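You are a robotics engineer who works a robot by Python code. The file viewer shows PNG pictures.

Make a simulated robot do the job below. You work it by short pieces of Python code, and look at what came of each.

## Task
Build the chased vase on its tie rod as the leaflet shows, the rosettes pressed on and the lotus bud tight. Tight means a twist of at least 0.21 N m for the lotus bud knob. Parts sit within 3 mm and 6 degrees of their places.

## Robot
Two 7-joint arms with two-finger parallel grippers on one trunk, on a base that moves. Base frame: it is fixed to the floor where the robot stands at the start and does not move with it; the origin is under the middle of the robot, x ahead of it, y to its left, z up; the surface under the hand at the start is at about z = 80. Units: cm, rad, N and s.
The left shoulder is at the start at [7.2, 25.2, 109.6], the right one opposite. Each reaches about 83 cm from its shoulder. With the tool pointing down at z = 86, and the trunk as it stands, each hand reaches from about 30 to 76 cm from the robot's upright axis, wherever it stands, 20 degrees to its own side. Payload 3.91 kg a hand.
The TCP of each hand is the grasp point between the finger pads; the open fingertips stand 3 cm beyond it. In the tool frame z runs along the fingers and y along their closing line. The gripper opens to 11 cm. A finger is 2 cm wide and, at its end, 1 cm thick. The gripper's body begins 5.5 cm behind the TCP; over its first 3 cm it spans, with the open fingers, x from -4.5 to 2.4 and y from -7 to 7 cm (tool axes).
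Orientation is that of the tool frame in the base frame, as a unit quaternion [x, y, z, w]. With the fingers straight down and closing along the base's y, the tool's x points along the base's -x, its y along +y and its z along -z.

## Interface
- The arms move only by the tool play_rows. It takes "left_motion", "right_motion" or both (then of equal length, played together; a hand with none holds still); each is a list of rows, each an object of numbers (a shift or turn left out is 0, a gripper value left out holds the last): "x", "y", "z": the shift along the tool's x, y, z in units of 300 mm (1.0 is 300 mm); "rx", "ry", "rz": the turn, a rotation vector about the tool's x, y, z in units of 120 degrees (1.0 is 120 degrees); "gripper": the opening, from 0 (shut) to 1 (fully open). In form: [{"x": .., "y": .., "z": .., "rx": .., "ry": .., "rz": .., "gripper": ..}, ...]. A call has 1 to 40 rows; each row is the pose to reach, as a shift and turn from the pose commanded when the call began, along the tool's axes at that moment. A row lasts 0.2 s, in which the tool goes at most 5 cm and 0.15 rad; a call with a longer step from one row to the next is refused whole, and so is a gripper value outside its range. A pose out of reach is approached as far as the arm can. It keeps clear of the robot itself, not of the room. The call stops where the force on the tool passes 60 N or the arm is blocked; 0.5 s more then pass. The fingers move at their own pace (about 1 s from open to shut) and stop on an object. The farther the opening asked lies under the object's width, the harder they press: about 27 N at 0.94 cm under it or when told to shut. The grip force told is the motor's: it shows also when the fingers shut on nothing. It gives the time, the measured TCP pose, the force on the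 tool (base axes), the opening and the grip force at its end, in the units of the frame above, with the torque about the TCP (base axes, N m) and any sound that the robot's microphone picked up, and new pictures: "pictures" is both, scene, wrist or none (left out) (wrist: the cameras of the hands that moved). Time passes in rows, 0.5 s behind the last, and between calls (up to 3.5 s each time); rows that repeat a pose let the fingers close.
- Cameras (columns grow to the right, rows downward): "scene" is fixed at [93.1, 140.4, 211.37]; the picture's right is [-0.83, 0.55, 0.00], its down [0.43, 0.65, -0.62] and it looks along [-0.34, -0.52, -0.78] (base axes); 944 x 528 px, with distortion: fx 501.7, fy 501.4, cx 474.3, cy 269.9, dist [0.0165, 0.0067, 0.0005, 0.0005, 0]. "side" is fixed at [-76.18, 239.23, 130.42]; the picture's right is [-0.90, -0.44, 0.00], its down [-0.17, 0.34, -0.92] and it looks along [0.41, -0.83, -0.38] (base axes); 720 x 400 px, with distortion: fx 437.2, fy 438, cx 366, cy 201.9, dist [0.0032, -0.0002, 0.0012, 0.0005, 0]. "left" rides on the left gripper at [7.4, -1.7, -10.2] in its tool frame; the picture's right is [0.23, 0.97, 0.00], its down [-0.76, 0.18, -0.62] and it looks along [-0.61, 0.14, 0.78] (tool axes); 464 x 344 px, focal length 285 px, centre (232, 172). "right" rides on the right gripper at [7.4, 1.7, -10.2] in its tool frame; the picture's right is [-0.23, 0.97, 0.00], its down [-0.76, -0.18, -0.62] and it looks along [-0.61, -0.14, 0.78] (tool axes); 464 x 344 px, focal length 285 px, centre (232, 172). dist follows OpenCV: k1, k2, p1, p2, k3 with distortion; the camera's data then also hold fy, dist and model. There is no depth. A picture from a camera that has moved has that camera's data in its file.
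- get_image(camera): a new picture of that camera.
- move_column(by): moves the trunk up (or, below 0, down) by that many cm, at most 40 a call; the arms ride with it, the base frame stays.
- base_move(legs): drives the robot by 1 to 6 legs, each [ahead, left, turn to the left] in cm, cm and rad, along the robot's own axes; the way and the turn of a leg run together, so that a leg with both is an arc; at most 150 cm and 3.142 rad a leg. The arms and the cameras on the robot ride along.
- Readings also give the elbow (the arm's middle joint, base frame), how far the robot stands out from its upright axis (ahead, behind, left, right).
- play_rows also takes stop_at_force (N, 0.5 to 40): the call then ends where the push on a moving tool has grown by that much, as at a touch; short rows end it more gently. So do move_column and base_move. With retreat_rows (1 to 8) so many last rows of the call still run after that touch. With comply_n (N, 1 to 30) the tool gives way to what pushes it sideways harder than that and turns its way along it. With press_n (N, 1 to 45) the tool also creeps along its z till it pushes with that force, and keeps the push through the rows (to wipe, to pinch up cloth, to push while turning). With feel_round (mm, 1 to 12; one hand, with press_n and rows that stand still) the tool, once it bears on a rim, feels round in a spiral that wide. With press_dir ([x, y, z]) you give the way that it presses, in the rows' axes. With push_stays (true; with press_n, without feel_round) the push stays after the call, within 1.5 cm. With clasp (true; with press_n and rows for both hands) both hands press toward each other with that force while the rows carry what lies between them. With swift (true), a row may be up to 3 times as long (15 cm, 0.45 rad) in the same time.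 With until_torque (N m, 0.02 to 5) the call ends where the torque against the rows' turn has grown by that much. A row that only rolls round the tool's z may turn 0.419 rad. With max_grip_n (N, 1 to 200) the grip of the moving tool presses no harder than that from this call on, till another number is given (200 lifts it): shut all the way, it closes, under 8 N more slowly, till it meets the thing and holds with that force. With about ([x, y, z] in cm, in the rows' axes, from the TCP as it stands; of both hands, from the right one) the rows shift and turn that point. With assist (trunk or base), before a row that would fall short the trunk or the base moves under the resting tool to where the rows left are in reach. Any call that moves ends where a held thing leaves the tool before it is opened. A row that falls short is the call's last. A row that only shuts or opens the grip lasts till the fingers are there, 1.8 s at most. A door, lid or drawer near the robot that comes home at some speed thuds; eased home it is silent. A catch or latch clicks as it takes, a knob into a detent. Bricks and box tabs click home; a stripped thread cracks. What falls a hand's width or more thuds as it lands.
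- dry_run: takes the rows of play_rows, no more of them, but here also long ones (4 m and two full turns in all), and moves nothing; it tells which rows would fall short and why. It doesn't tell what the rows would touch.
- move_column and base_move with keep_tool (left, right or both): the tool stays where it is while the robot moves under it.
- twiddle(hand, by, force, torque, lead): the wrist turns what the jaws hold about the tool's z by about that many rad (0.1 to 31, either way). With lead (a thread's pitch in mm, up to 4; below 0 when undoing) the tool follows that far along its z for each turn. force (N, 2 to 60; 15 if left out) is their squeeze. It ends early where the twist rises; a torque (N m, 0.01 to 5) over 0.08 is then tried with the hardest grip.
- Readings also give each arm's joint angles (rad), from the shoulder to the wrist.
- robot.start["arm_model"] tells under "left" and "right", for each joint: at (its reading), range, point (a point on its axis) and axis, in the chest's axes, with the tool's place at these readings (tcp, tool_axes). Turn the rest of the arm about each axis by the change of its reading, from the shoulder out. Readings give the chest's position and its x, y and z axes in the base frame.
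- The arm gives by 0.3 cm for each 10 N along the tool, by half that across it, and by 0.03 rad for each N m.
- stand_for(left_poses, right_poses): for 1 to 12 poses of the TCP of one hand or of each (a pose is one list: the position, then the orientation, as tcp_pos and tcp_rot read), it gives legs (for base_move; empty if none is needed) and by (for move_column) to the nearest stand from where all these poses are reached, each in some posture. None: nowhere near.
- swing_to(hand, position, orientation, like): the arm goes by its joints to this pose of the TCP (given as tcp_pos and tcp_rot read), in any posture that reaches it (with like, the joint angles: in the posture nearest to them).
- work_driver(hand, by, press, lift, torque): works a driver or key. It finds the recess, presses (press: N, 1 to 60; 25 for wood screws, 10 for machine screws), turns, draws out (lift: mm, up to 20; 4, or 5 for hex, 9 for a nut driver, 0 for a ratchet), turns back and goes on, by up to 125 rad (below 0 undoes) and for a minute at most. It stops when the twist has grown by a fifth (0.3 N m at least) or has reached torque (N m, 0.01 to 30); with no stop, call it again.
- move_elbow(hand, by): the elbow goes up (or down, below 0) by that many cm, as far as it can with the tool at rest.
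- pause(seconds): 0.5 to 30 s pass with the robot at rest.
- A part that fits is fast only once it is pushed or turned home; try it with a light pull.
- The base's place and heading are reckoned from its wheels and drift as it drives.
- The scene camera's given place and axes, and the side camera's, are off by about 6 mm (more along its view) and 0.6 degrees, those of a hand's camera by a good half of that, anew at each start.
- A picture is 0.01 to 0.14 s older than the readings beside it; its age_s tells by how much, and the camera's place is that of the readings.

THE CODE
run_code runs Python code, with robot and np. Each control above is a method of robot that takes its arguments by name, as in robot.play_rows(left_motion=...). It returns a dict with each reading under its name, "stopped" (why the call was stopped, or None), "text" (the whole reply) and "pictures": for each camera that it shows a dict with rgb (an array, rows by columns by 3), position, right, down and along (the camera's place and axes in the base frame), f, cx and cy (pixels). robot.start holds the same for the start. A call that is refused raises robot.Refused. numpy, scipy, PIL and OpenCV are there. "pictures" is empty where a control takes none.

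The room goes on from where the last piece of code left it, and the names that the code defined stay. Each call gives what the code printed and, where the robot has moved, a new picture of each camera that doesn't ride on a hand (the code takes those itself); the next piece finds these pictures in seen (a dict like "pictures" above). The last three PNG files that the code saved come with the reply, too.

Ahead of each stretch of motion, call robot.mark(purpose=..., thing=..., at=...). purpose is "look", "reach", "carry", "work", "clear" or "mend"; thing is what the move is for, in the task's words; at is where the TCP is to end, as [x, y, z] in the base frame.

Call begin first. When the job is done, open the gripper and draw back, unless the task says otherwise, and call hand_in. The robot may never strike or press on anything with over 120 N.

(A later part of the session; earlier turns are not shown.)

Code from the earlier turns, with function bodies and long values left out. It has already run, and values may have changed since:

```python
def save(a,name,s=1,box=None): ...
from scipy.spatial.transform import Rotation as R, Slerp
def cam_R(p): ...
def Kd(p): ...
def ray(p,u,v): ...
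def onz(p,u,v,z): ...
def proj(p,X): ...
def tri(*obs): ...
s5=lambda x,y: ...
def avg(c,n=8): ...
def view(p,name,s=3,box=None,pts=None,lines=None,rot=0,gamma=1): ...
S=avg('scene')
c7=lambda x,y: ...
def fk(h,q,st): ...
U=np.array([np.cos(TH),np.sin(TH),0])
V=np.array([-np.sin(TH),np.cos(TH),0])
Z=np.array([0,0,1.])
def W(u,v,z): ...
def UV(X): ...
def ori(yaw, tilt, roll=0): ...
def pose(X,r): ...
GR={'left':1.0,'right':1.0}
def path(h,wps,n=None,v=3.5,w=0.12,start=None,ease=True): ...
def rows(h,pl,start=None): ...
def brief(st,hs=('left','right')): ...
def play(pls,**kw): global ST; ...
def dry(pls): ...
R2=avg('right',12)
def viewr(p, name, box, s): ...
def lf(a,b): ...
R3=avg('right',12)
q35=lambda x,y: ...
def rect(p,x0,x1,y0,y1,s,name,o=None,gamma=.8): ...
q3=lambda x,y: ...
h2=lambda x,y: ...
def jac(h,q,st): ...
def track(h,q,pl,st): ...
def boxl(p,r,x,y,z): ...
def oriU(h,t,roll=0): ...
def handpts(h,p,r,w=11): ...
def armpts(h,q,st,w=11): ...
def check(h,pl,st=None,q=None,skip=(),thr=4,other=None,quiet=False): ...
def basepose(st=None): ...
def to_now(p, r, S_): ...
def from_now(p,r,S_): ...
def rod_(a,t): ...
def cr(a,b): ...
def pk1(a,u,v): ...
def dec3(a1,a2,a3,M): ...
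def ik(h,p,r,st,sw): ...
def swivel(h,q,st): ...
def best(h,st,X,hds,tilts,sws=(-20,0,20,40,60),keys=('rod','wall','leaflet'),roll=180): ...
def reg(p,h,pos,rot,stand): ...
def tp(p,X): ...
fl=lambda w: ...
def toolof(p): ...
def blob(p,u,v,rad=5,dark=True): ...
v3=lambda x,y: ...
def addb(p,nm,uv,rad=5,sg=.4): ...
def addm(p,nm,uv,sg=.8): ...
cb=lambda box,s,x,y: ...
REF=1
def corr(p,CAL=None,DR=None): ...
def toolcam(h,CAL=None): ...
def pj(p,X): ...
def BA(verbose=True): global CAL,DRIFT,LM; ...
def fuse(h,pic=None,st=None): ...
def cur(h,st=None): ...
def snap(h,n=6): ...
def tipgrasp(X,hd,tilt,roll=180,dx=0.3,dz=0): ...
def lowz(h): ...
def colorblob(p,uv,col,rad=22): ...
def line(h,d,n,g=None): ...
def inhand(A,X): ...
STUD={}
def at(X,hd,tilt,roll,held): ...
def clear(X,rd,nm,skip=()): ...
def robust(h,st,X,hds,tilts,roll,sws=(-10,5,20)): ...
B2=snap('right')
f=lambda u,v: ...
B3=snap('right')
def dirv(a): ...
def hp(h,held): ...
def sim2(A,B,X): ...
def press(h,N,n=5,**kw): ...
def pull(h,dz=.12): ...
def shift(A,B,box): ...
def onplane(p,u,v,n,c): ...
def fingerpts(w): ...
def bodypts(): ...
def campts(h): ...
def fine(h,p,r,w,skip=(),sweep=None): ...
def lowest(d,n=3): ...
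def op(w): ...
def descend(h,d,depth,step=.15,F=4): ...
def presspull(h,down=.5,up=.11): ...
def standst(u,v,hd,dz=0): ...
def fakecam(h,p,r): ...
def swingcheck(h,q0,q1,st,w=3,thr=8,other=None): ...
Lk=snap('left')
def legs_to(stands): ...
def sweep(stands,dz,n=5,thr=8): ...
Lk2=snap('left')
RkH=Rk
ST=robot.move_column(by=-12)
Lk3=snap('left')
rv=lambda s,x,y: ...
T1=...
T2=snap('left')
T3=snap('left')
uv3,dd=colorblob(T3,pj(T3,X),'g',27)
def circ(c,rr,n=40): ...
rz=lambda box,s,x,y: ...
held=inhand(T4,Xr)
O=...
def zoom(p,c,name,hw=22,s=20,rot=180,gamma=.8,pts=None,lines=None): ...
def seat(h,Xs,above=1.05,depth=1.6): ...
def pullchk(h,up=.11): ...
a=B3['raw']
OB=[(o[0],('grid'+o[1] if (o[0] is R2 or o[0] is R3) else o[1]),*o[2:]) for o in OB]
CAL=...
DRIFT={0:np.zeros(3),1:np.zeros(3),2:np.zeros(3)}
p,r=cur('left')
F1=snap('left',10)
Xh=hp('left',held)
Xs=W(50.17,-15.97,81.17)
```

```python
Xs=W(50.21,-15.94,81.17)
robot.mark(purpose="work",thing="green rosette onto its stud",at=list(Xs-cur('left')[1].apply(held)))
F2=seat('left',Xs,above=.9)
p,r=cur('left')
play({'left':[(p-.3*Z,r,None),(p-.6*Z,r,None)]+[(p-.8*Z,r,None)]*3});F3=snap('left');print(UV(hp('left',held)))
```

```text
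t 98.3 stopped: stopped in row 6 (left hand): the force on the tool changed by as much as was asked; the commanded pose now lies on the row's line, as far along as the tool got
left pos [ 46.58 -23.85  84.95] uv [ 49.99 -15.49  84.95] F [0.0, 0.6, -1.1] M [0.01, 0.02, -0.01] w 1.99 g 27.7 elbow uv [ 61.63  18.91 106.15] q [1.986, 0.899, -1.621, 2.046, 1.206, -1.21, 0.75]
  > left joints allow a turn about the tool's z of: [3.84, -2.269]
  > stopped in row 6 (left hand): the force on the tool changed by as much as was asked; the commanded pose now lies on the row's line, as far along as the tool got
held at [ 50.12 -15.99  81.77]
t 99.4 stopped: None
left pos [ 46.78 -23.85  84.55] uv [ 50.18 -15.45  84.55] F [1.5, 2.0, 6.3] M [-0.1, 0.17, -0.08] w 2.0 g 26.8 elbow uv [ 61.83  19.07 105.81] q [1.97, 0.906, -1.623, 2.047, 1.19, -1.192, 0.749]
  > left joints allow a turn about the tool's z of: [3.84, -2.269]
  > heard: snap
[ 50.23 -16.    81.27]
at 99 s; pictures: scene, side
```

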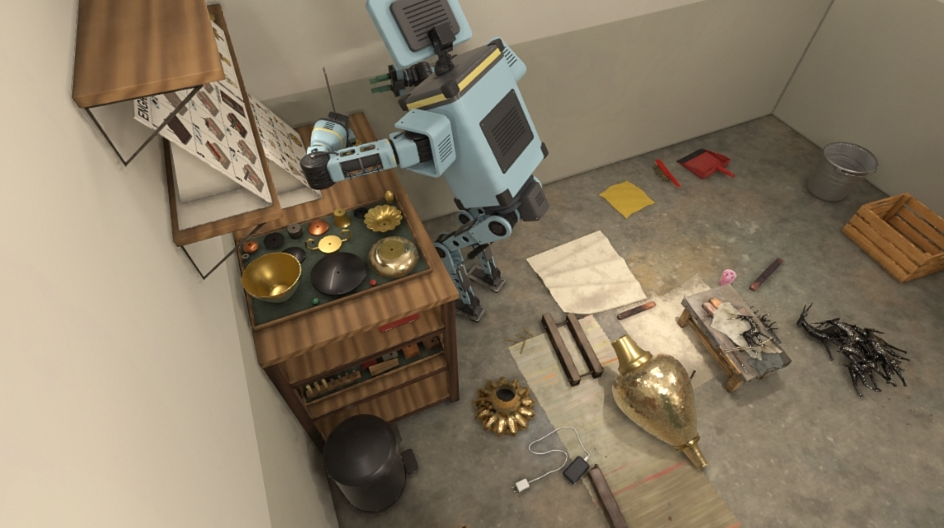

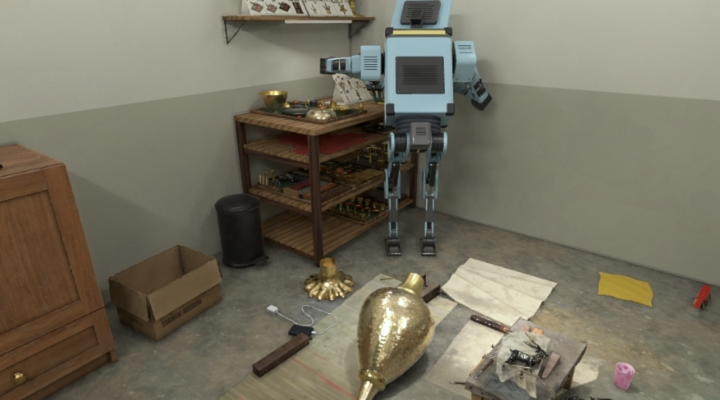

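```python
p,r=cur('left')
play({'left':[(p-.25*Z,r,None)]+[(p-.45*Z,r,None)]*3});F3=snap('left');print(UV(hp('left',held)))
F4=pullchk('left',.10)
```

```text
t 100.3 stopped: None
left pos [ 46.79 -23.84  84.52] uv [ 50.19 -15.44  84.52] F [1.6, 3.1, 14.8] M [-0.17, 0.23, -0.21] w 2.0 g 27.0 elbow uv [ 61.45  19.34 105.63] q [1.967, 0.908, -1.621, 2.047, 1.187, -1.185, 0.744]
  > left joints allow a turn about the tool's z of: [3.84, -2.269]
[ 50.2  -15.99  81.24]
t 101.4 stopped: None
left pos [ 46.67 -23.8   84.53] uv [ 50.07 -15.42  84.53] F [1.0, 1.1, 2.4] M [-0.01, -0.01, -0.01] w 2.0 g 26.7 elbow uv [ 61.45  19.33 105.71] q [1.972, 0.899, -1.621, 2.044, 1.194, -1.206, 0.752]
  > left joints allow a turn about the tool's z of: [3.84, -2.269]
  > heard: pop
held at [ 50.13 -15.94  81.25]
at 101 s; pictures: scene, side
```

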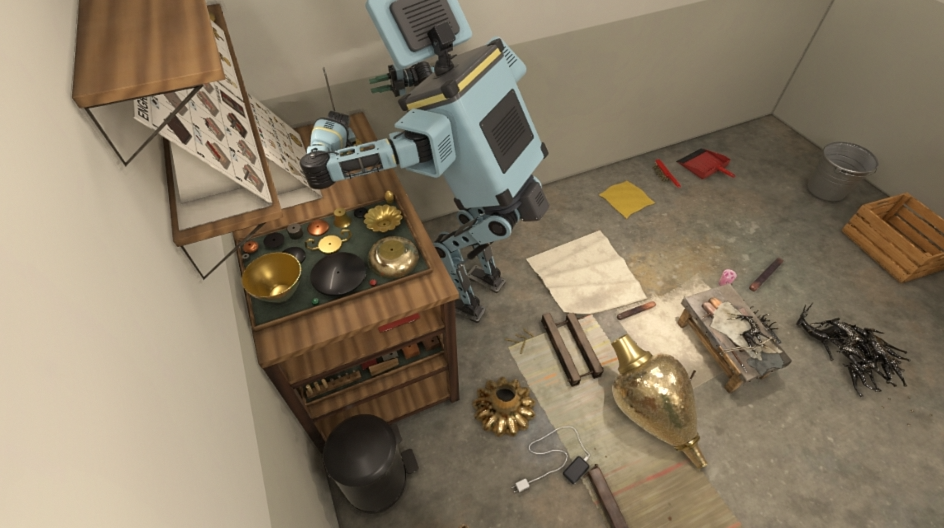

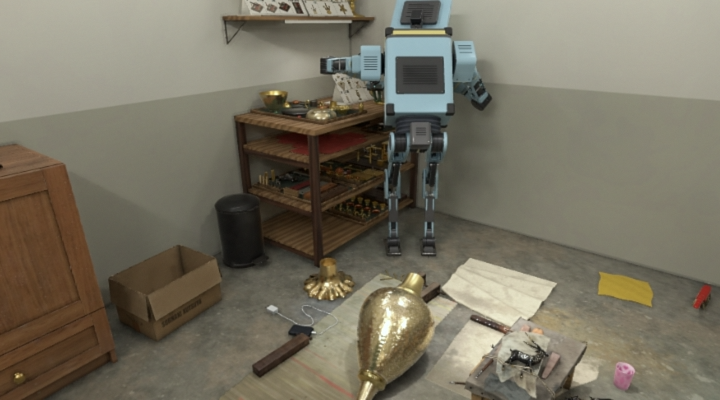

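```python
Xs=W(50.21,-15.98,81.17)
p,r=cur('left');w2=at(Xs+1.6*Z,-110,20,0,held)
pl=path('left',[(p+1.3*Z,r),w2],v=1.2);check('left',pl)
robot.mark(purpose="mend",thing="green rosette",at=list(w2[0]))
play({'left':pl});F1=snap('left',10)
Xh=hp('left',held);print(UV(Xh))
zoom(F1,pj(F1,Xh),'a.png',40,12,lines=[circ(Xh,1.03),circ(Xh+.85*Z,1.03),circ(Xs,.28),circ(Xs+.6*Z,.28)])
c0=W(48.03,-22.15,0)
view(F1,'b.png',3,rot=180,pts=list(STUD.values()),lines=[circ(c0+81.17*Z,4.95),circ(c0+82*Z,4.4),circ(c0+81.17*Z,7.9)])
O=snap('right');view(O,'c.png',7,(340,10,464,150),rot=-90,lines=[circ(c0+81.17*Z,4.95),circ(c0+82*Z,4.4)])
```

```text
left n 8 err 0.01 0.000 q [ 2.    0.93 -1.6   1.96  1.45 -1.14  0.05] margin 0.46 j4 dq 0.15 elb [ 62.  20. 107.] {'table': (2.5, 'finger', 0)}
t 103.3 stopped: None
left pos [ 47.01 -23.9   85.95] uv [ 50.42 -15.46  85.95] F [1.0, -0.9, -0.2] M [-0.01, 0.03, 0.0] w 2.0 g 27.0 elbow uv [ 61.47  19.93 106.45] q [1.998, 0.93, -1.6, 1.955, 1.459, -1.138, 0.049]
  > left joints allow a turn about the tool's z of: [2.967, -2.967]
[ 50.26 -15.96  82.71]
at 103 s; pictures: scene, side, a.png, b.png, c.png
```

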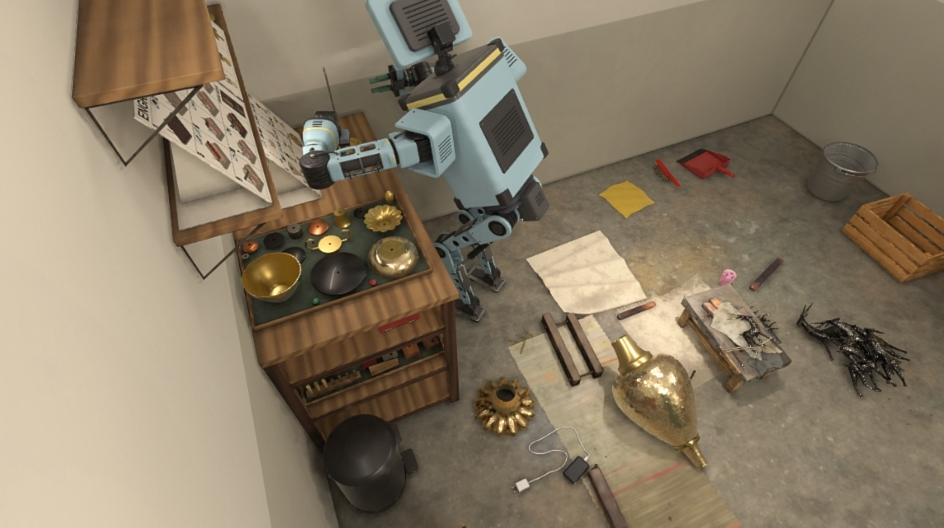

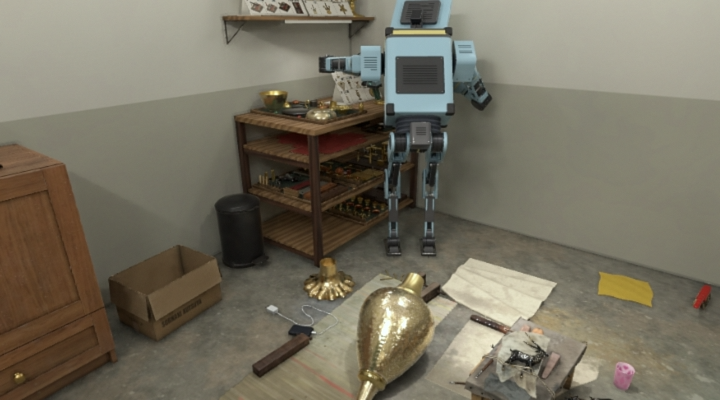

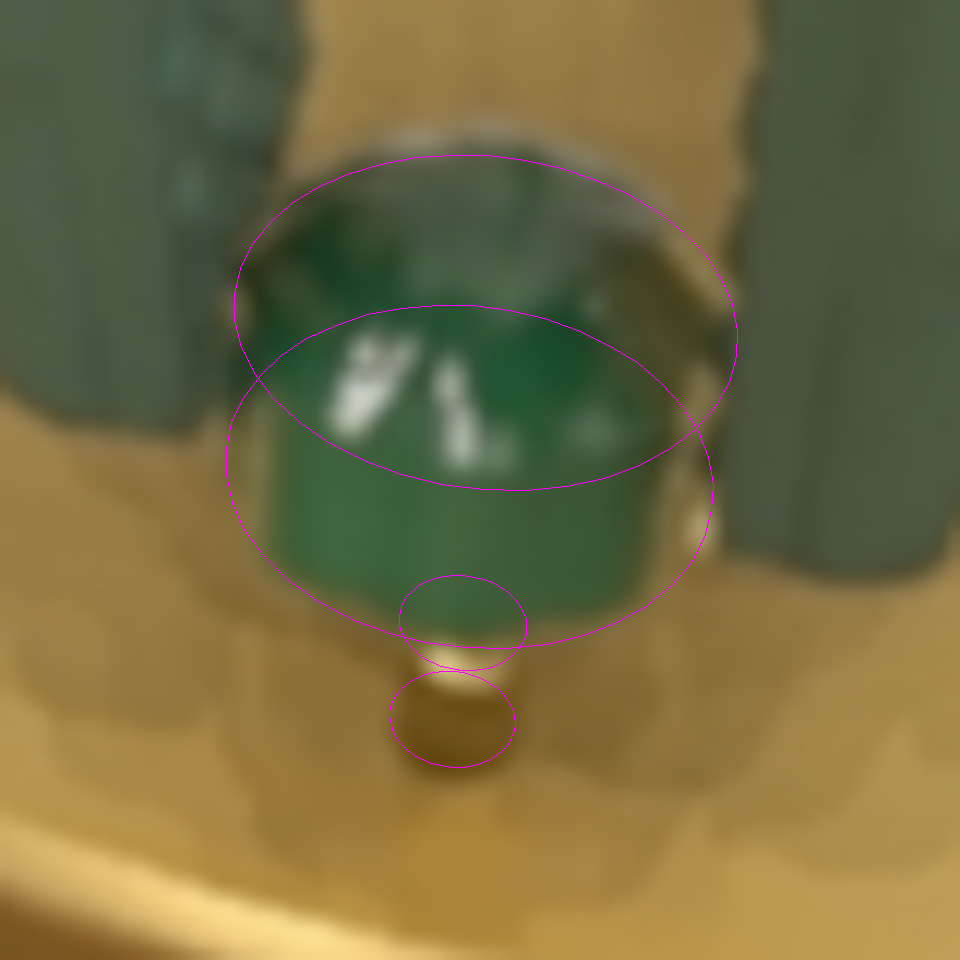

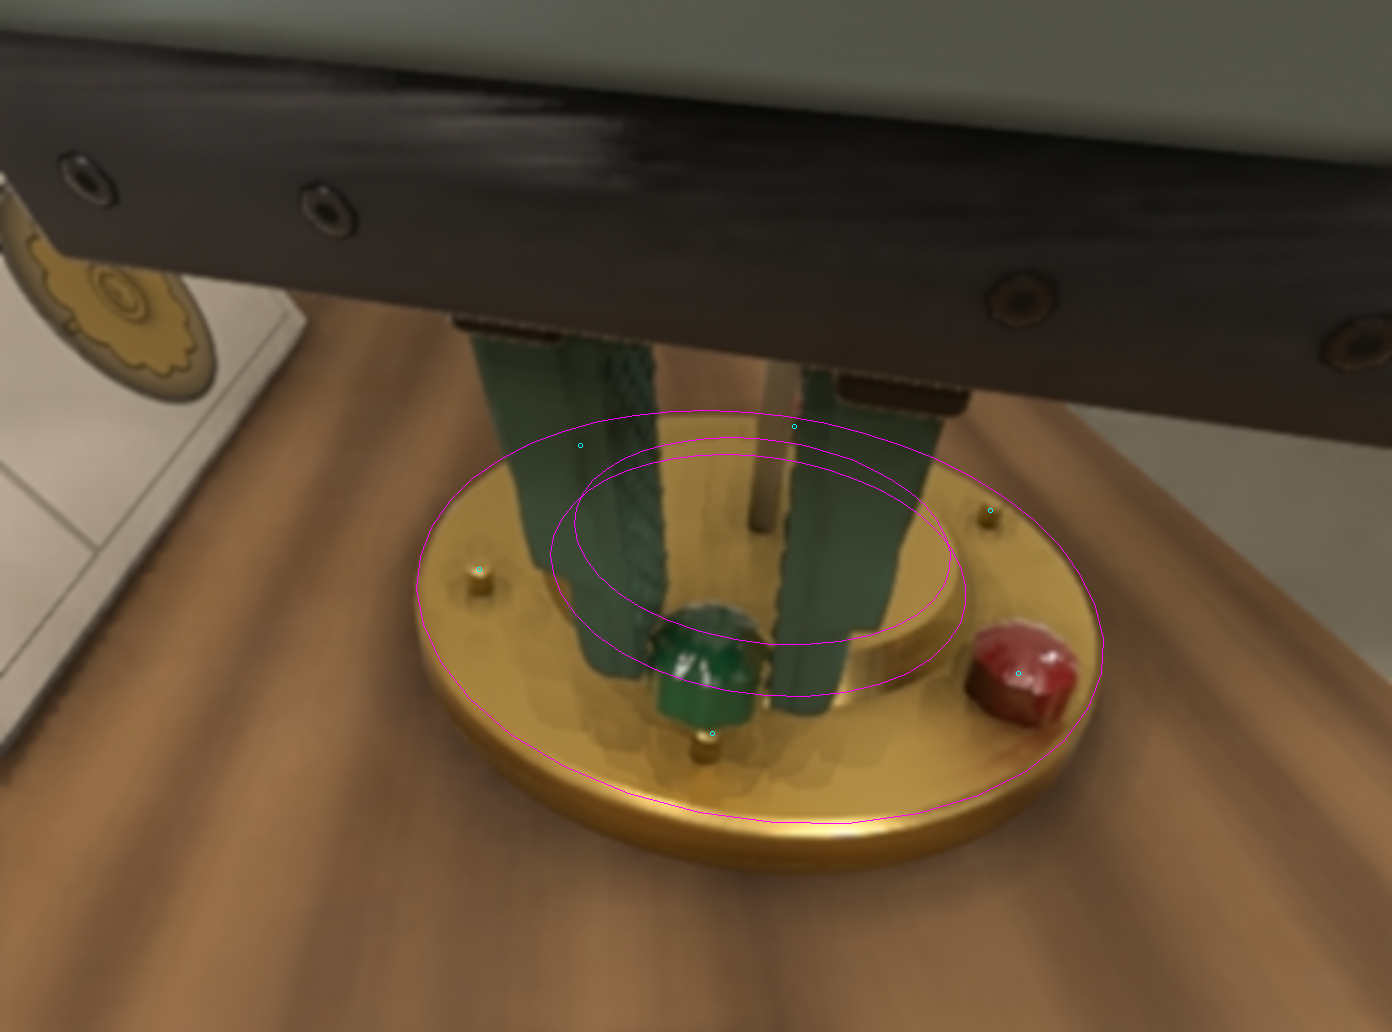

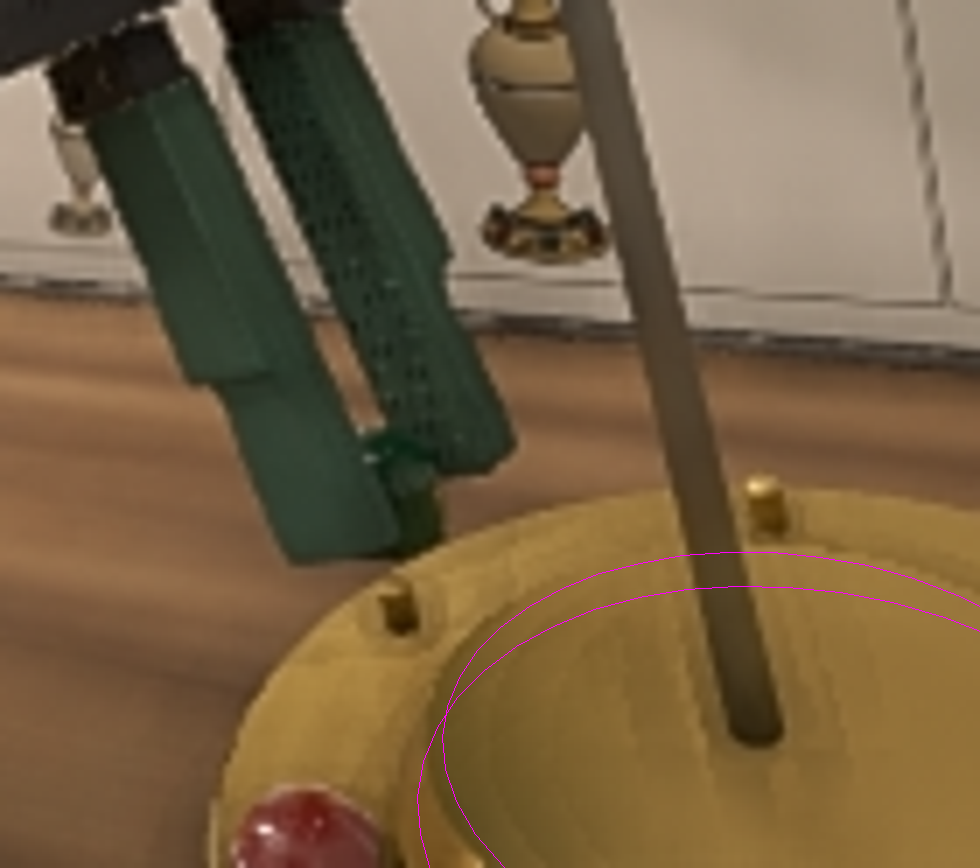

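```python
Xs=Xs-.09*dirv(-110)-.02*dirv(-20)
robot.mark(purpose="work",thing="green rosette onto its stud",at=list(Xs-cur('left')[1].apply(held)))
F2=seat('left',Xs,above=.9)
def presshome(h,zseat=81.15,N=12):
    p,r=cur(h);d=max(hp(h,held)[2]-zseat,0)+N/21
    play({h:[(p-d*.4*Z,r,None),(p-d*.8*Z,r,None)]+[(p-d*Z,r,None)]*3});A=snap(h);print('held at',UV(hp(h,held)));return A
F3=presshome('left')
```

```text
t 105.8 stopped: stopped in row 10 (left hand): the force on the tool changed by as much as was asked; the commanded pose now lies on the row's line, as far along as the tool got
left pos [ 47.07 -23.81  84.48] uv [ 50.46 -15.36  84.48] F [0.2, -0.8, -2.0] M [-0.02, 0.02, 0.01] w 2.0 g 26.8 elbow uv [ 61.42  19.95 105.77] q [1.967, 0.929, -1.609, 1.951, 1.431, -1.115, 0.052]
  > left joints allow a turn about the tool's z of: [2.967, -2.967]
  > heard: snap
  > stopped in row 10 (left hand): the force on the tool changed by as much as was asked; the commanded pose now lies on the row's line, as far along as the tool got
held at [ 50.23 -15.84  81.2 ]
t 106.9 stopped: None
left pos [ 47.06 -23.81  84.48] uv [ 50.45 -15.36  84.48] F [0.6, 2.7, 11.2] M [0.0, 0.0, 0.02] w 2.0 g 26.9 elbow uv [ 61.8   20.01 105.53] q [1.965, 0.927, -1.606, 1.948, 1.428, -1.117, 0.044]
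  > left joints allow a turn about the tool's z of: [2.967, -2.967]
held at [ 50.27 -15.8   81.15]
at 107 s; pictures: scene, side
```

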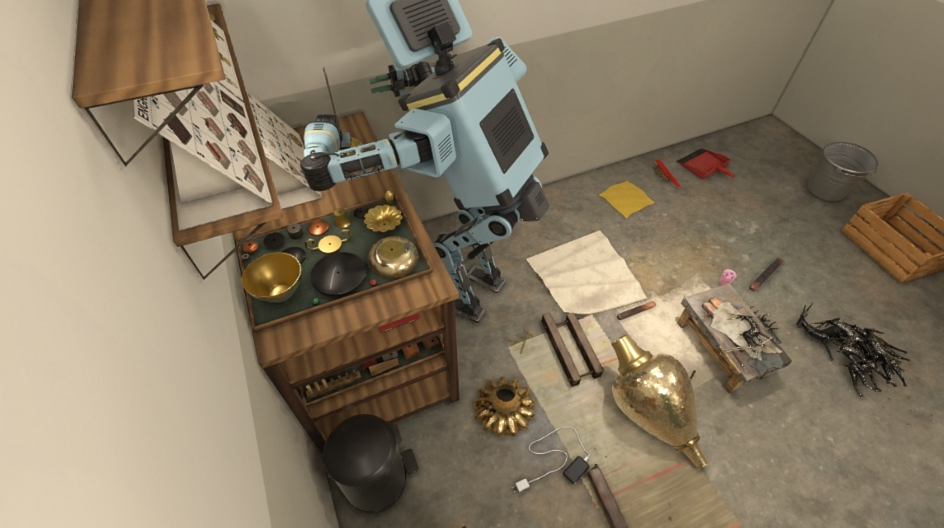

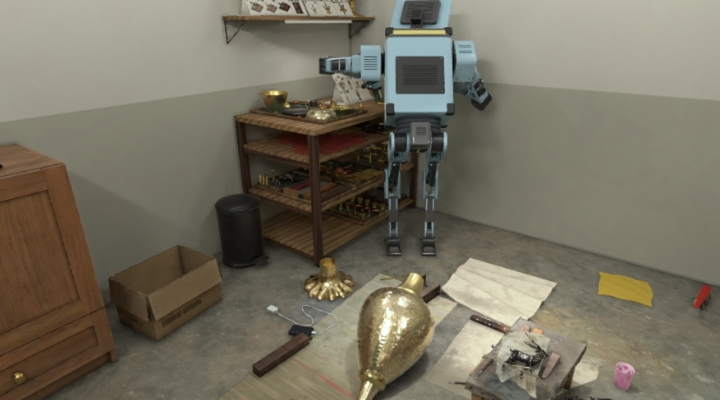

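```python
def pullchk(h,up=.13):
    Fz=ST[h+'_ft_force'][2];p,r=cur(h);u=Fz/21.5+up
    play({h:[(p+u*.6*Z,r,None)]+[(p+u*Z,r,None)]*4});A=snap(h);print('held at',UV(hp(h,held)));return A
F4=pullchk('left')
# work in the present stand's frame from now on
def tonew(X):
    d=DRIFT[2];return R.from_euler('z',-d[2]).apply(np.array(X)-[d[0],d[1],0])
LM2={n:tonew(X) for n,X in LM.items()}
for n in('r3','g2','g3','bell','bead','spacer','saucer','blkdome','cyl','bigblk','dome'):print(n,UV(LM2[n]))
A1,A2=corr({**T1['raw'],'stand':REF}),corr({**T2['raw'],'stand':REF})
def fitcirc(P_):
    P_=np.array([UV(x)[:2] for x in P_]);A_=np.c_[2*P_,np.ones(len(P_))];s=np.linalg.lstsq(A_,(P_**2).sum(1),rcond=None)[0];rr=np.sqrt(s[2]+s[0]**2+s[1]**2)
    return s[:2],round(rr,2),round(float(np.abs(np.linalg.norm(P_-s[:2],axis=1)-rr).max()),2)
Sn=corr(S);
for z in(90.5,91.5,92.5):
    print(z,fitcirc([onz(A1,*q3(*xy),z) for xy in[(70,438),(130,492),(250,516),(350,508),(549,400),(520,358),(270,332),(150,366)]]),fitcirc([tonew(onz(Sn,*c7(*xy),z)) for xy in[(88,700),(500,625),(340,508),(250,820),(420,755),(170,570),(130,785),(450,545)]]))
print('blkdome',fitcirc([onz(A1,*q3(*xy),81.0) for xy in[(501,782),(740,770),(620,870),(540,845),(705,838)]]),fitcirc([onz(A2,*q3(*xy),81.0) for xy in[(813,900),(830,825),(850,1010),(900,765),(1340,1000)]]))
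print('bell',fitcirc([onz(A1,*q3(*xy),80.9) for xy in[(601,608),(746,612),(675,659),(622,641),(728,643)]]))
print('rim left',[UV(onz(A2,*q3(*xy),80.8)) for xy in[(270,497),(440,447)]],'back',[UV(onz(A2,*q3(*xy),80.8)) for xy in[(1000,474),(1220,570)]],[UV(onz(A1,*q3(*xy),80.8)) for xy in[(545,525),(760,560)]])
print('rim left top',[UV(onz(A2,*q3(*xy),81.6)) for xy in[(200,492),(430,420)]],'back',[UV(onz(A2,*q3(*xy),81.6)) for xy in[(1010,445),(1230,540)]])
```

```text
t 108.0 stopped: None
left pos [ 47.06 -23.83  84.48] uv [ 50.46 -15.38  84.48] F [-0.5, 0.3, -3.4] M [-0.06, -0.02, 0.02] w 2.0 g 27.1 elbow uv [ 61.62  20.02 105.89] q [1.965, 0.925, -1.606, 1.948, 1.429, -1.122, 0.045]
  > left joints allow a turn about the tool's z of: [2.967, -2.967]
held at [ 50.23 -15.91  81.21]
r3 [56.73 50.17 81.18]
g2 [75.43 50.17 81.21]
g3 [92.1  34.68 81.33]
bell [89.06 28.97 83.94]
bead [90.76 18.89 82.66]
spacer [92.86 23.03 82.05]
saucer [82.96 18.87 81.65]
blkdome [78.91 28.49 81.37]
cyl [75.45 18.37 84.06]
bigblk [66.04 42.45 82.34]
dome [47.4  42.35 85.11]
90.5 (array([85.61, 42.92]), np.float64(8.74), 0.15) (array([84.68, 42.3 ]), np.float64(8.57), 0.17)
91.5 (array([83.77, 41.6 ]), np.float64(8.17), 0.14) (array([84.52, 43.23]), np.float64(8.5), 0.17)
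92.5 (array([81.94, 40.27]), np.float64(7.6), 0.13) (array([84.37, 44.16]), np.float64(8.43), 0.17)
blkdome (array([78.71, 28.42]), np.float64(4.39), 0.05) (array([78.78, 28.47]), np.float64(4.43), 0.08)
bell (array([88.36, 28.76]), np.float64(3.36), 0.08)
rim left [array([73.3 , 51.37, 80.8 ]), array([78.9 , 51.38, 80.8 ])] back [array([93.66, 38.6 , 80.8 ]), array([93.9 , 31.22, 80.8 ])] [array([93.45, 37.04, 80.8 ]), array([93.71, 25.49, 80.8 ])]
rim left top [array([71.52, 51.36, 81.6 ]), array([78.9 , 51.92, 81.6 ])] back [array([94.42, 38.89, 81.6 ]), array([94.39, 31.4 , 81.6 ])]
at 108 s; pictures: scene, side
```

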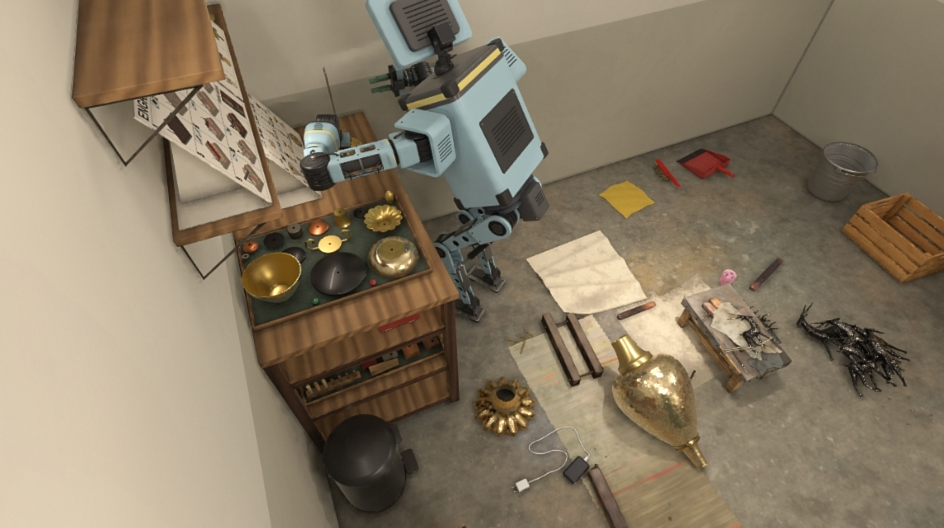

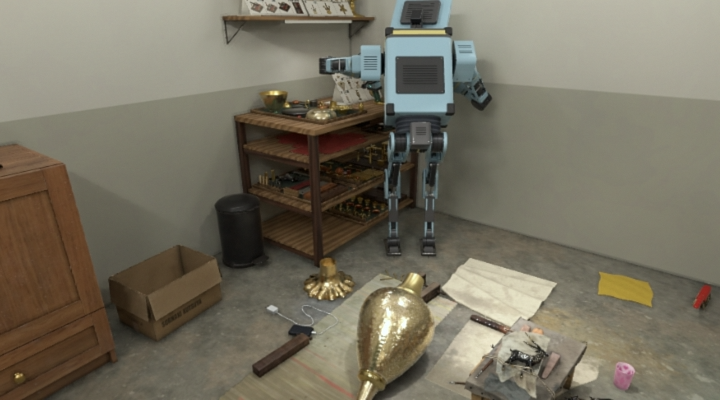

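```python
FINE={'dish':(45.55,26,6.8,84.5),'wash':(51.6,17.05,2.6,81.7),'bud':(40.1,15.3,1.6,86.2),'neck':(58.9,18.35,2.9,85.5),'dome':(47.4,42.35,8.4,85.3),'bigblk':(66.04,42.45,8.65,82.5),
 'handle':(65.7,28.05,3.9,81.4),'h1':(60,27.85,1.7,85.6),'h2':(71.4,28.25,1.7,85.6),'cudome':(67.65,18.35,3.4,82),'cyl':(75.45,18.37,2,84.2),'blkdome':(78.75,28.45,4.42,81.9),
 'bowl':(84.8,42.5,8.55,91),'bell':(88.6,28.85,3.35,81.6),'belltop':(88.7,28.85,1.5,84.2),'saucer':(82.96,18.87,3.1,81.9),'bead':(90.76,18.89,2.3,83),'spacer':(92.7,23,.95,82.4)}
OBS=FINE
def fine(h,p,r,w,skip=(),sweep=None,extra=None):
    Pt=np.vstack([fingerpts(w),bodypts(),campts(h)]+([extra] if extra is not None else []));X=p+r.apply(Pt)
    if sweep is not None: X=np.vstack([X+np.array(sweep)*s for s in np.arange(0,8,.5)])
    Q=np.c_[X@U,X@V,X[:,2]];out={}
    for k,(u,v,rr,zt) in FINE.items():
        if k in skip:continue
        a=np.hypot(Q[:,0]-u,Q[:,1]-v);b=Q[:,2]-zt
        if k=='dish': d=np.where((a>rr),np.hypot(a-rr,np.where(b>0,b,np.minimum(-b,3)*.7)),np.where(b>0,b,(a-np.interp(Q[:,2],[80.8,82.5,84.2],[2.4,4,6.8]))*.6))
        elif k=='bowl': d=np.where(b>0,np.hypot(np.maximum(a-rr,0),b),(a-np.interp(Q[:,2],[80.8,84,88,zt],[3,5.6,7.7,rr]))*.9)
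        elif k=='dome': d=np.where(b>0,np.hypot(np.maximum(a-4.5,0),b),(a-np.interp(Q[:,2],[80.8,82,83.5,85.2],[8.4,8.2,7.2,4.5]))*.8)
        else: a=a-rr;d=np.where((a>0)&(b>0),np.hypot(a,b),np.maximum(a,b))
        out[k]=round(float(d.min()),2)
    a=np.minimum.reduce([np.abs(Q[:,1]-13.7),np.abs(Q[:,1]-51.85),np.abs(Q[:,0]-37.6),np.abs(Q[:,0]-94.15)])-.45;b=Q[:,2]-81.8
    a=np.where((Q[:,1]<13.2)|(Q[:,1]>52.4),np.maximum(13.25-Q[:,1],Q[:,1]-52.3),a)
    out['trayrim']=round(float(np.where((a>0)&(b>0),np.hypot(a,b),np.maximum(a,b)).min()),2);out['back']=round(float(95-Q[:,0].max()),2)
    return out
def finepath(h,pl,skip=(),n=4):
    res={}
    for i,(p,r,g) in enumerate(pl):
        for k,x in fine(h,p,r,11*(g if g is not None else GR[h]),skip).items():
            if k not in res or x<res[k][0]:res[k]=(x,i)
    print(sorted(res.items(),key=lambda x:x[1])[:n])
pg,rg_=tipgrasp(W(75.43,50.1,80.97),-90,32,0,dx=.38);az=rg_.apply([0,0,1]);print(lowest(fine('left',pg,rg_,2.7,sweep=-az),4))
p,r=cur('left')
pl=[(p-.13*Z,r,op(2.7))]*2;GR['left']=op(2.7)
pl+=path('left',[(p+3.5*Z-.8*dirv(-110),r),(W(56,5,94),oriU(-100,24)),(W(68,42,95),oriU(-88,30)),(pg-4.5*az,rg_)],start=(p,r))
q=check('left',pl,thr=3);finepath('left',pl);check('left',path('left',[(pg,rg_)],start=pl[-1][:2]),q=q,thr=0)
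d=dry({'left':pl+[(pg,rg_,None)]});print(d)
```

```text
[('trayrim', 0.32), ('bigblk', 1.01), ('bowl', 1.52), ('back', 12.57)]
left n 27 err 0.03 0.000 q [ 2.34  1.99 -1.77  0.68  2.02 -1.7  -1.91] margin 0.17 j4 dq 0.22 elb [ 48.  50. 106.] {'table': (1.8, 'finger', 0), 'bowl': (2.9, 'finger', 23)}
[('bowl', (2.61, 23)), ('trayrim', (3.01, 26)), ('bigblk', (4.24, 25)), ('neck', (5.95, 13))]
left n 4 err 0.00 0.000 q [ 2.42  2.03 -1.91  0.81  2.04 -1.6  -1.86] margin 0.33 j6 dq 0.04 elb [ 47.  51. 104.] {}
every row is in reach
at 108 s; pictures: scene, side
```

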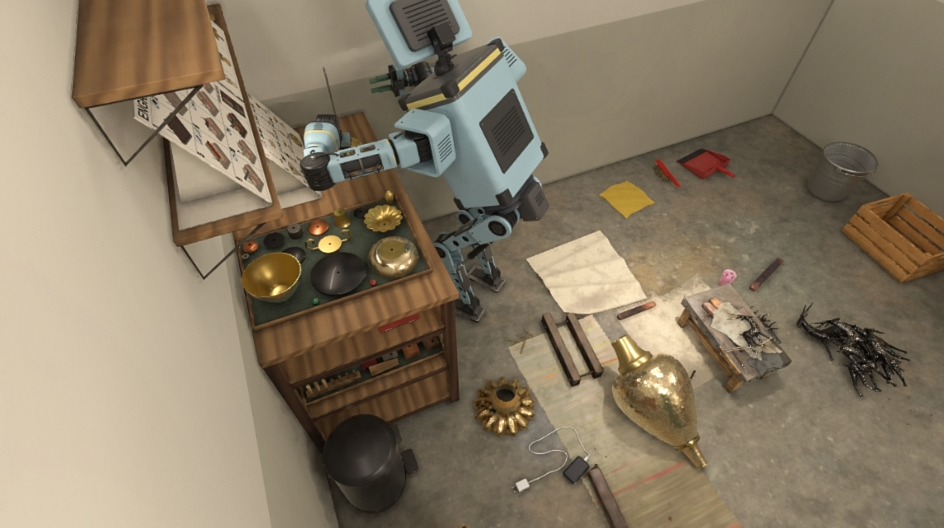

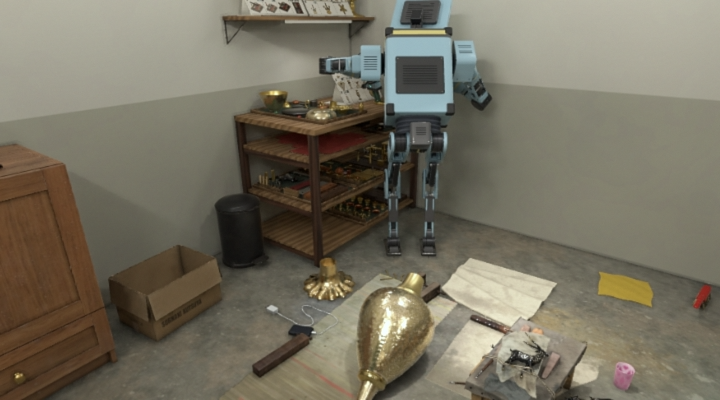

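```python
robot.mark(purpose="clear",thing="green rosette",at=list(pl[4][0]))
play({'left':pl[:5]});A=snap('left');view(A,'b.png',2,rot=180)
robot.mark(purpose="reach",thing="green rosette",at=list(pg))
play({'left':pl[5:]});T2=snap('left',8);view(T2,'a.png',3,rot=180,pts=[LM2['g2'],LM2['bigblk']])
uv,dd=colorblob(T2,pj(T2,LM2['g2']),'g',25);print(uv,dd,UV(onz(T2,*uv,81.2)))
```

```text
t 109.5 stopped: None
left pos [ 48.16 -21.44  89.71] uv [ 51.13 -12.84  89.71] F [0.8, 0.3, 0.5] M [0.01, -0.02, 0.02] w 2.71 g 0.0 elbow uv [ 62.03  23.   107.8 ] q [2.035, 1.025, -1.534, 2.046, 1.508, -1.211, 0.066]
  > left joints allow a turn about the tool's z of: [2.967, -2.967]
t 114.4 stopped: None
left pos [83.64 39.93 87.89] uv [75.53 53.72 87.89] F [-0.4, -0.2, -0.2] M [0.03, -0.03, 0.0] w 2.71 g 0.0 elbow uv [ 47.97  50.12 106.19] q [2.321, 1.979, -1.768, 0.665, 2.044, -1.707, -1.922]
  > left joints allow a turn about the tool's z of: [1.047, -5.061]
(225.29325789721827, 84.54620462046205) 31.003005818213616 [75.43 49.98 81.2 ]
at 114 s; pictures: scene, side, b.png, a.png
```

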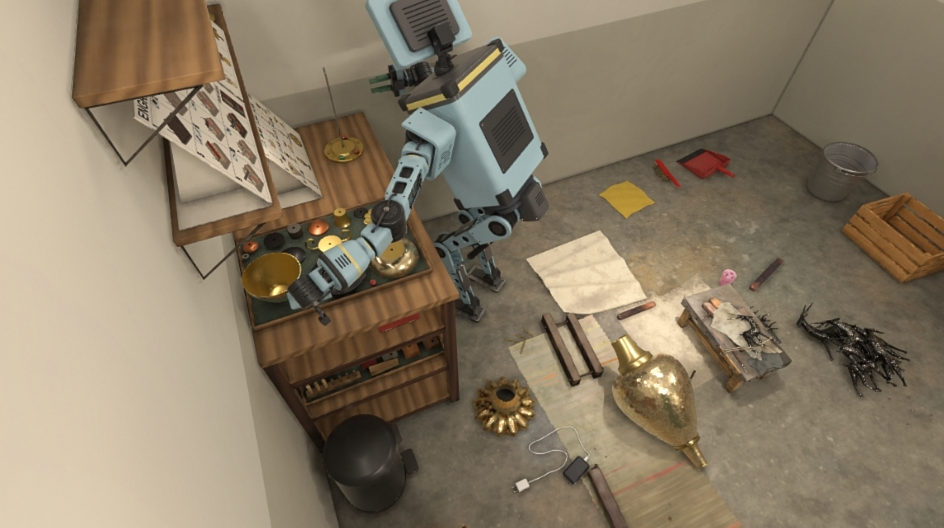

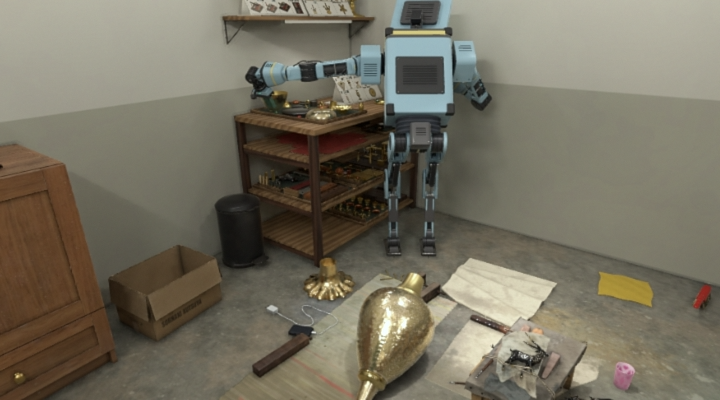

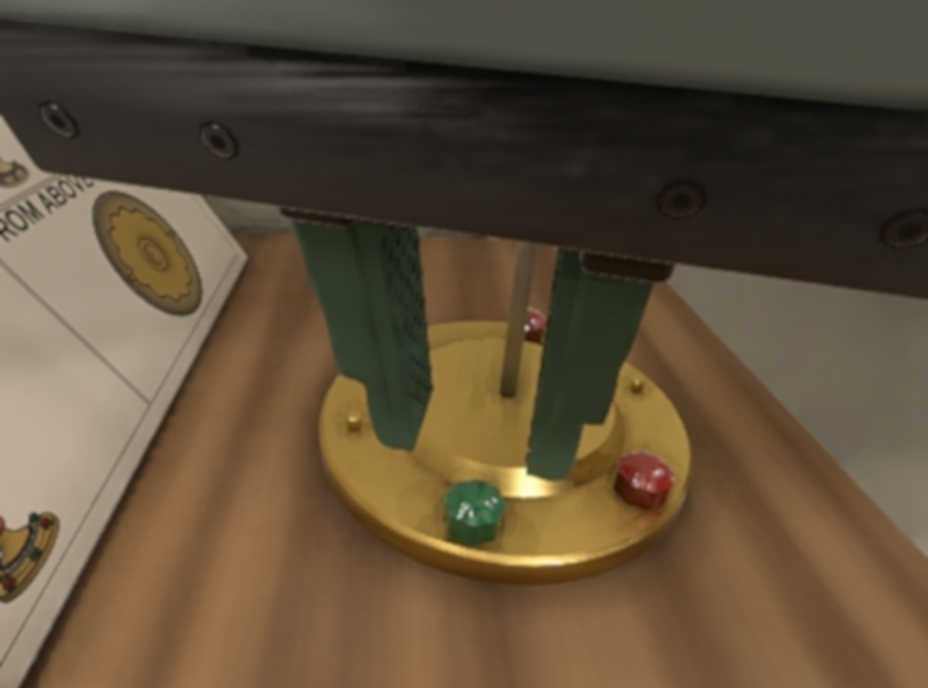

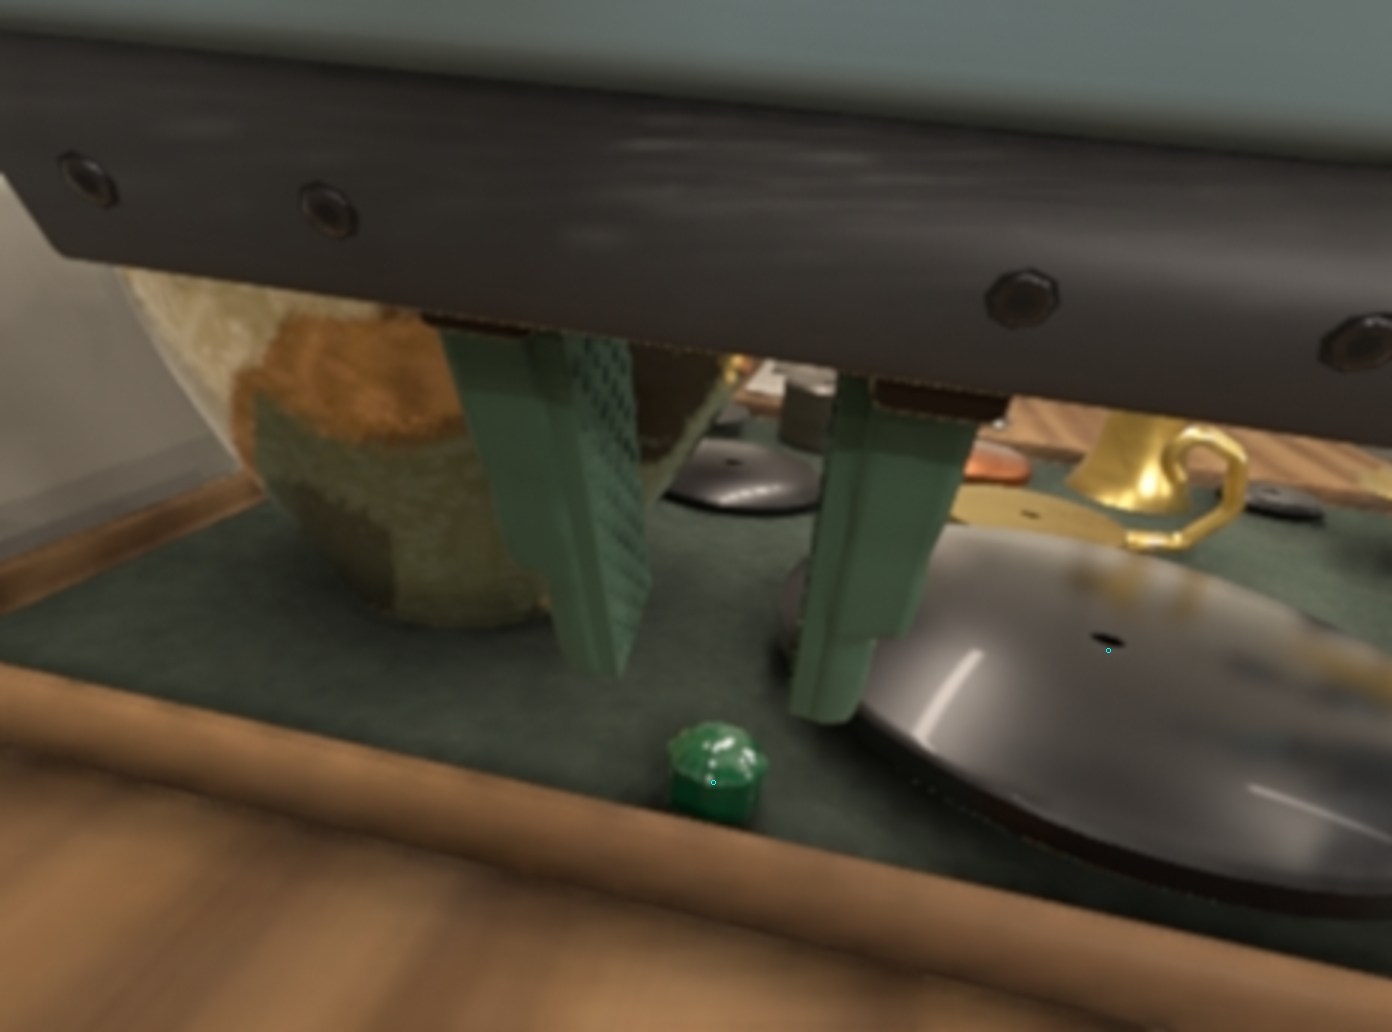

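```python
def rosl(X): return [circ(X,1.03),circ(X+.85*Z,1.03),circ(X+1.15*Z,.45)]
X=W(75.43,49.95,80.8)
zoom(T2,pj(T2,X+.5*Z),'a.png',30,14,gamma=.6,lines=rosl(X))
X1=onz(corr({**T3['raw']}),*uv3,81.17);X1[2]=80.8
zoom(T3,pj(T3,X1+.5*Z),'b.png',30,14,gamma=.6,lines=rosl(X1))
print(UV(onz(T2,*q3(720,823),81.75)),UV(onz(T2,*q3(300,735),81.75)),UV(onz(T2,*q3(1200,930),81.75)))
```

```text
[75.02 52.03 81.75] [83.48 52.26 81.75] [66.65 51.96 81.75]
at 114 s; pictures: a.png, b.png
```

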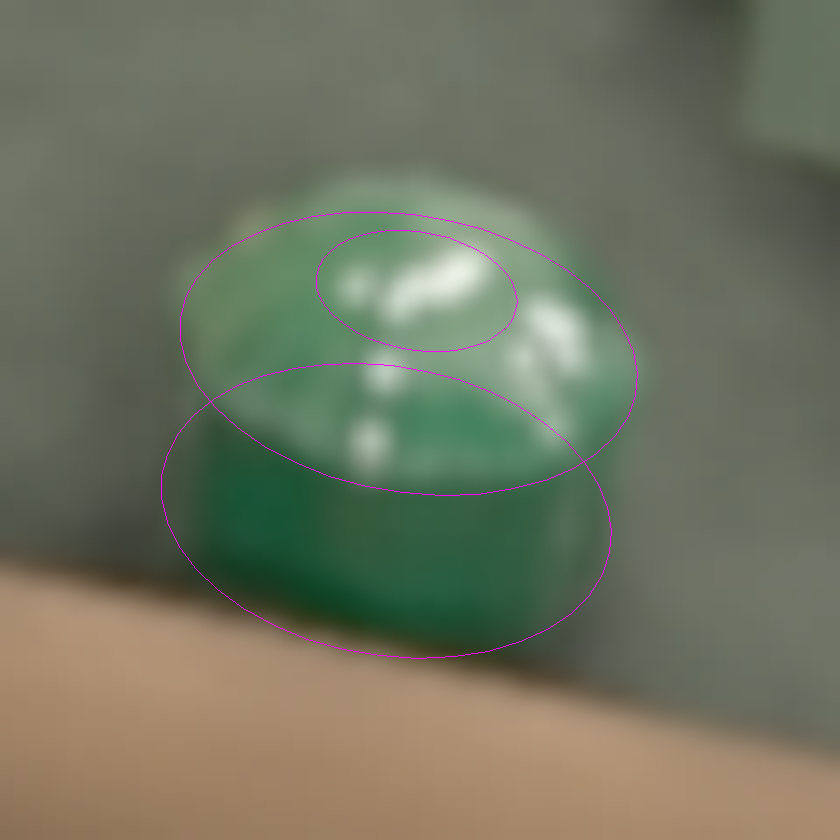

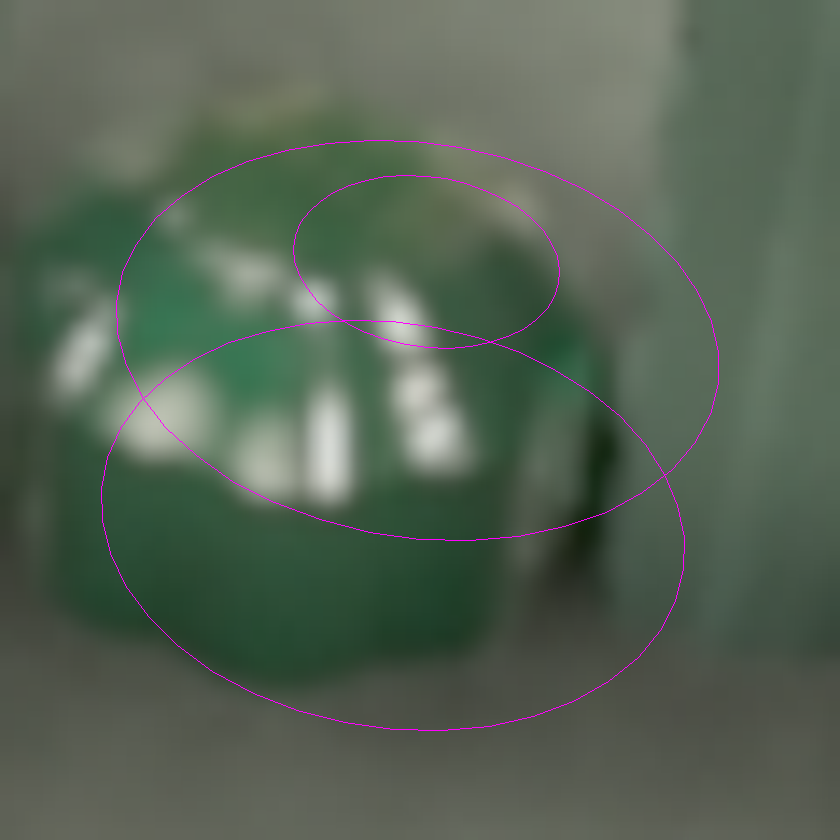

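```python
import inspect
T2=snap('left',8)
view(T2,'a.png',2.5,rot=180,lines=rosl(W(75.43,49.9,80.8)),gamma=.8)
S=avg('scene',4);S['hand']='scene';S=corr(S)
view(S,'b.png',1.6)
c=proj(T2,W(75.43,49.9,81.3))[0];print(c)
m=zoom(T2,c,'c.png',hw=30,s=14,lines=rosl(W(75.43,49.9,80.8)))
print(UV(cur('left')[0]),UV(T2['tp']),GR, STUD)
```

```text
[224.82  86.59]
[75.52 53.7  87.92] [75.52 53.7  87.92] {'left': 0.24545454545454548, 'right': 0.2636363636363636} {190: array([ 36.92, -30.19,  81.5 ]), 130: array([ 40.07, -24.52,  81.5 ]), 70: array([ 46.58, -24.4 ,  81.5 ]), 10: array([ 50.06, -30.19,  81.5 ]), 310: array([ 46.79, -35.59,  81.5 ]), 250: array([ 40.19, -35.73,  81.5 ])}
at 114 s; pictures: a.png, b.png, c.png
```

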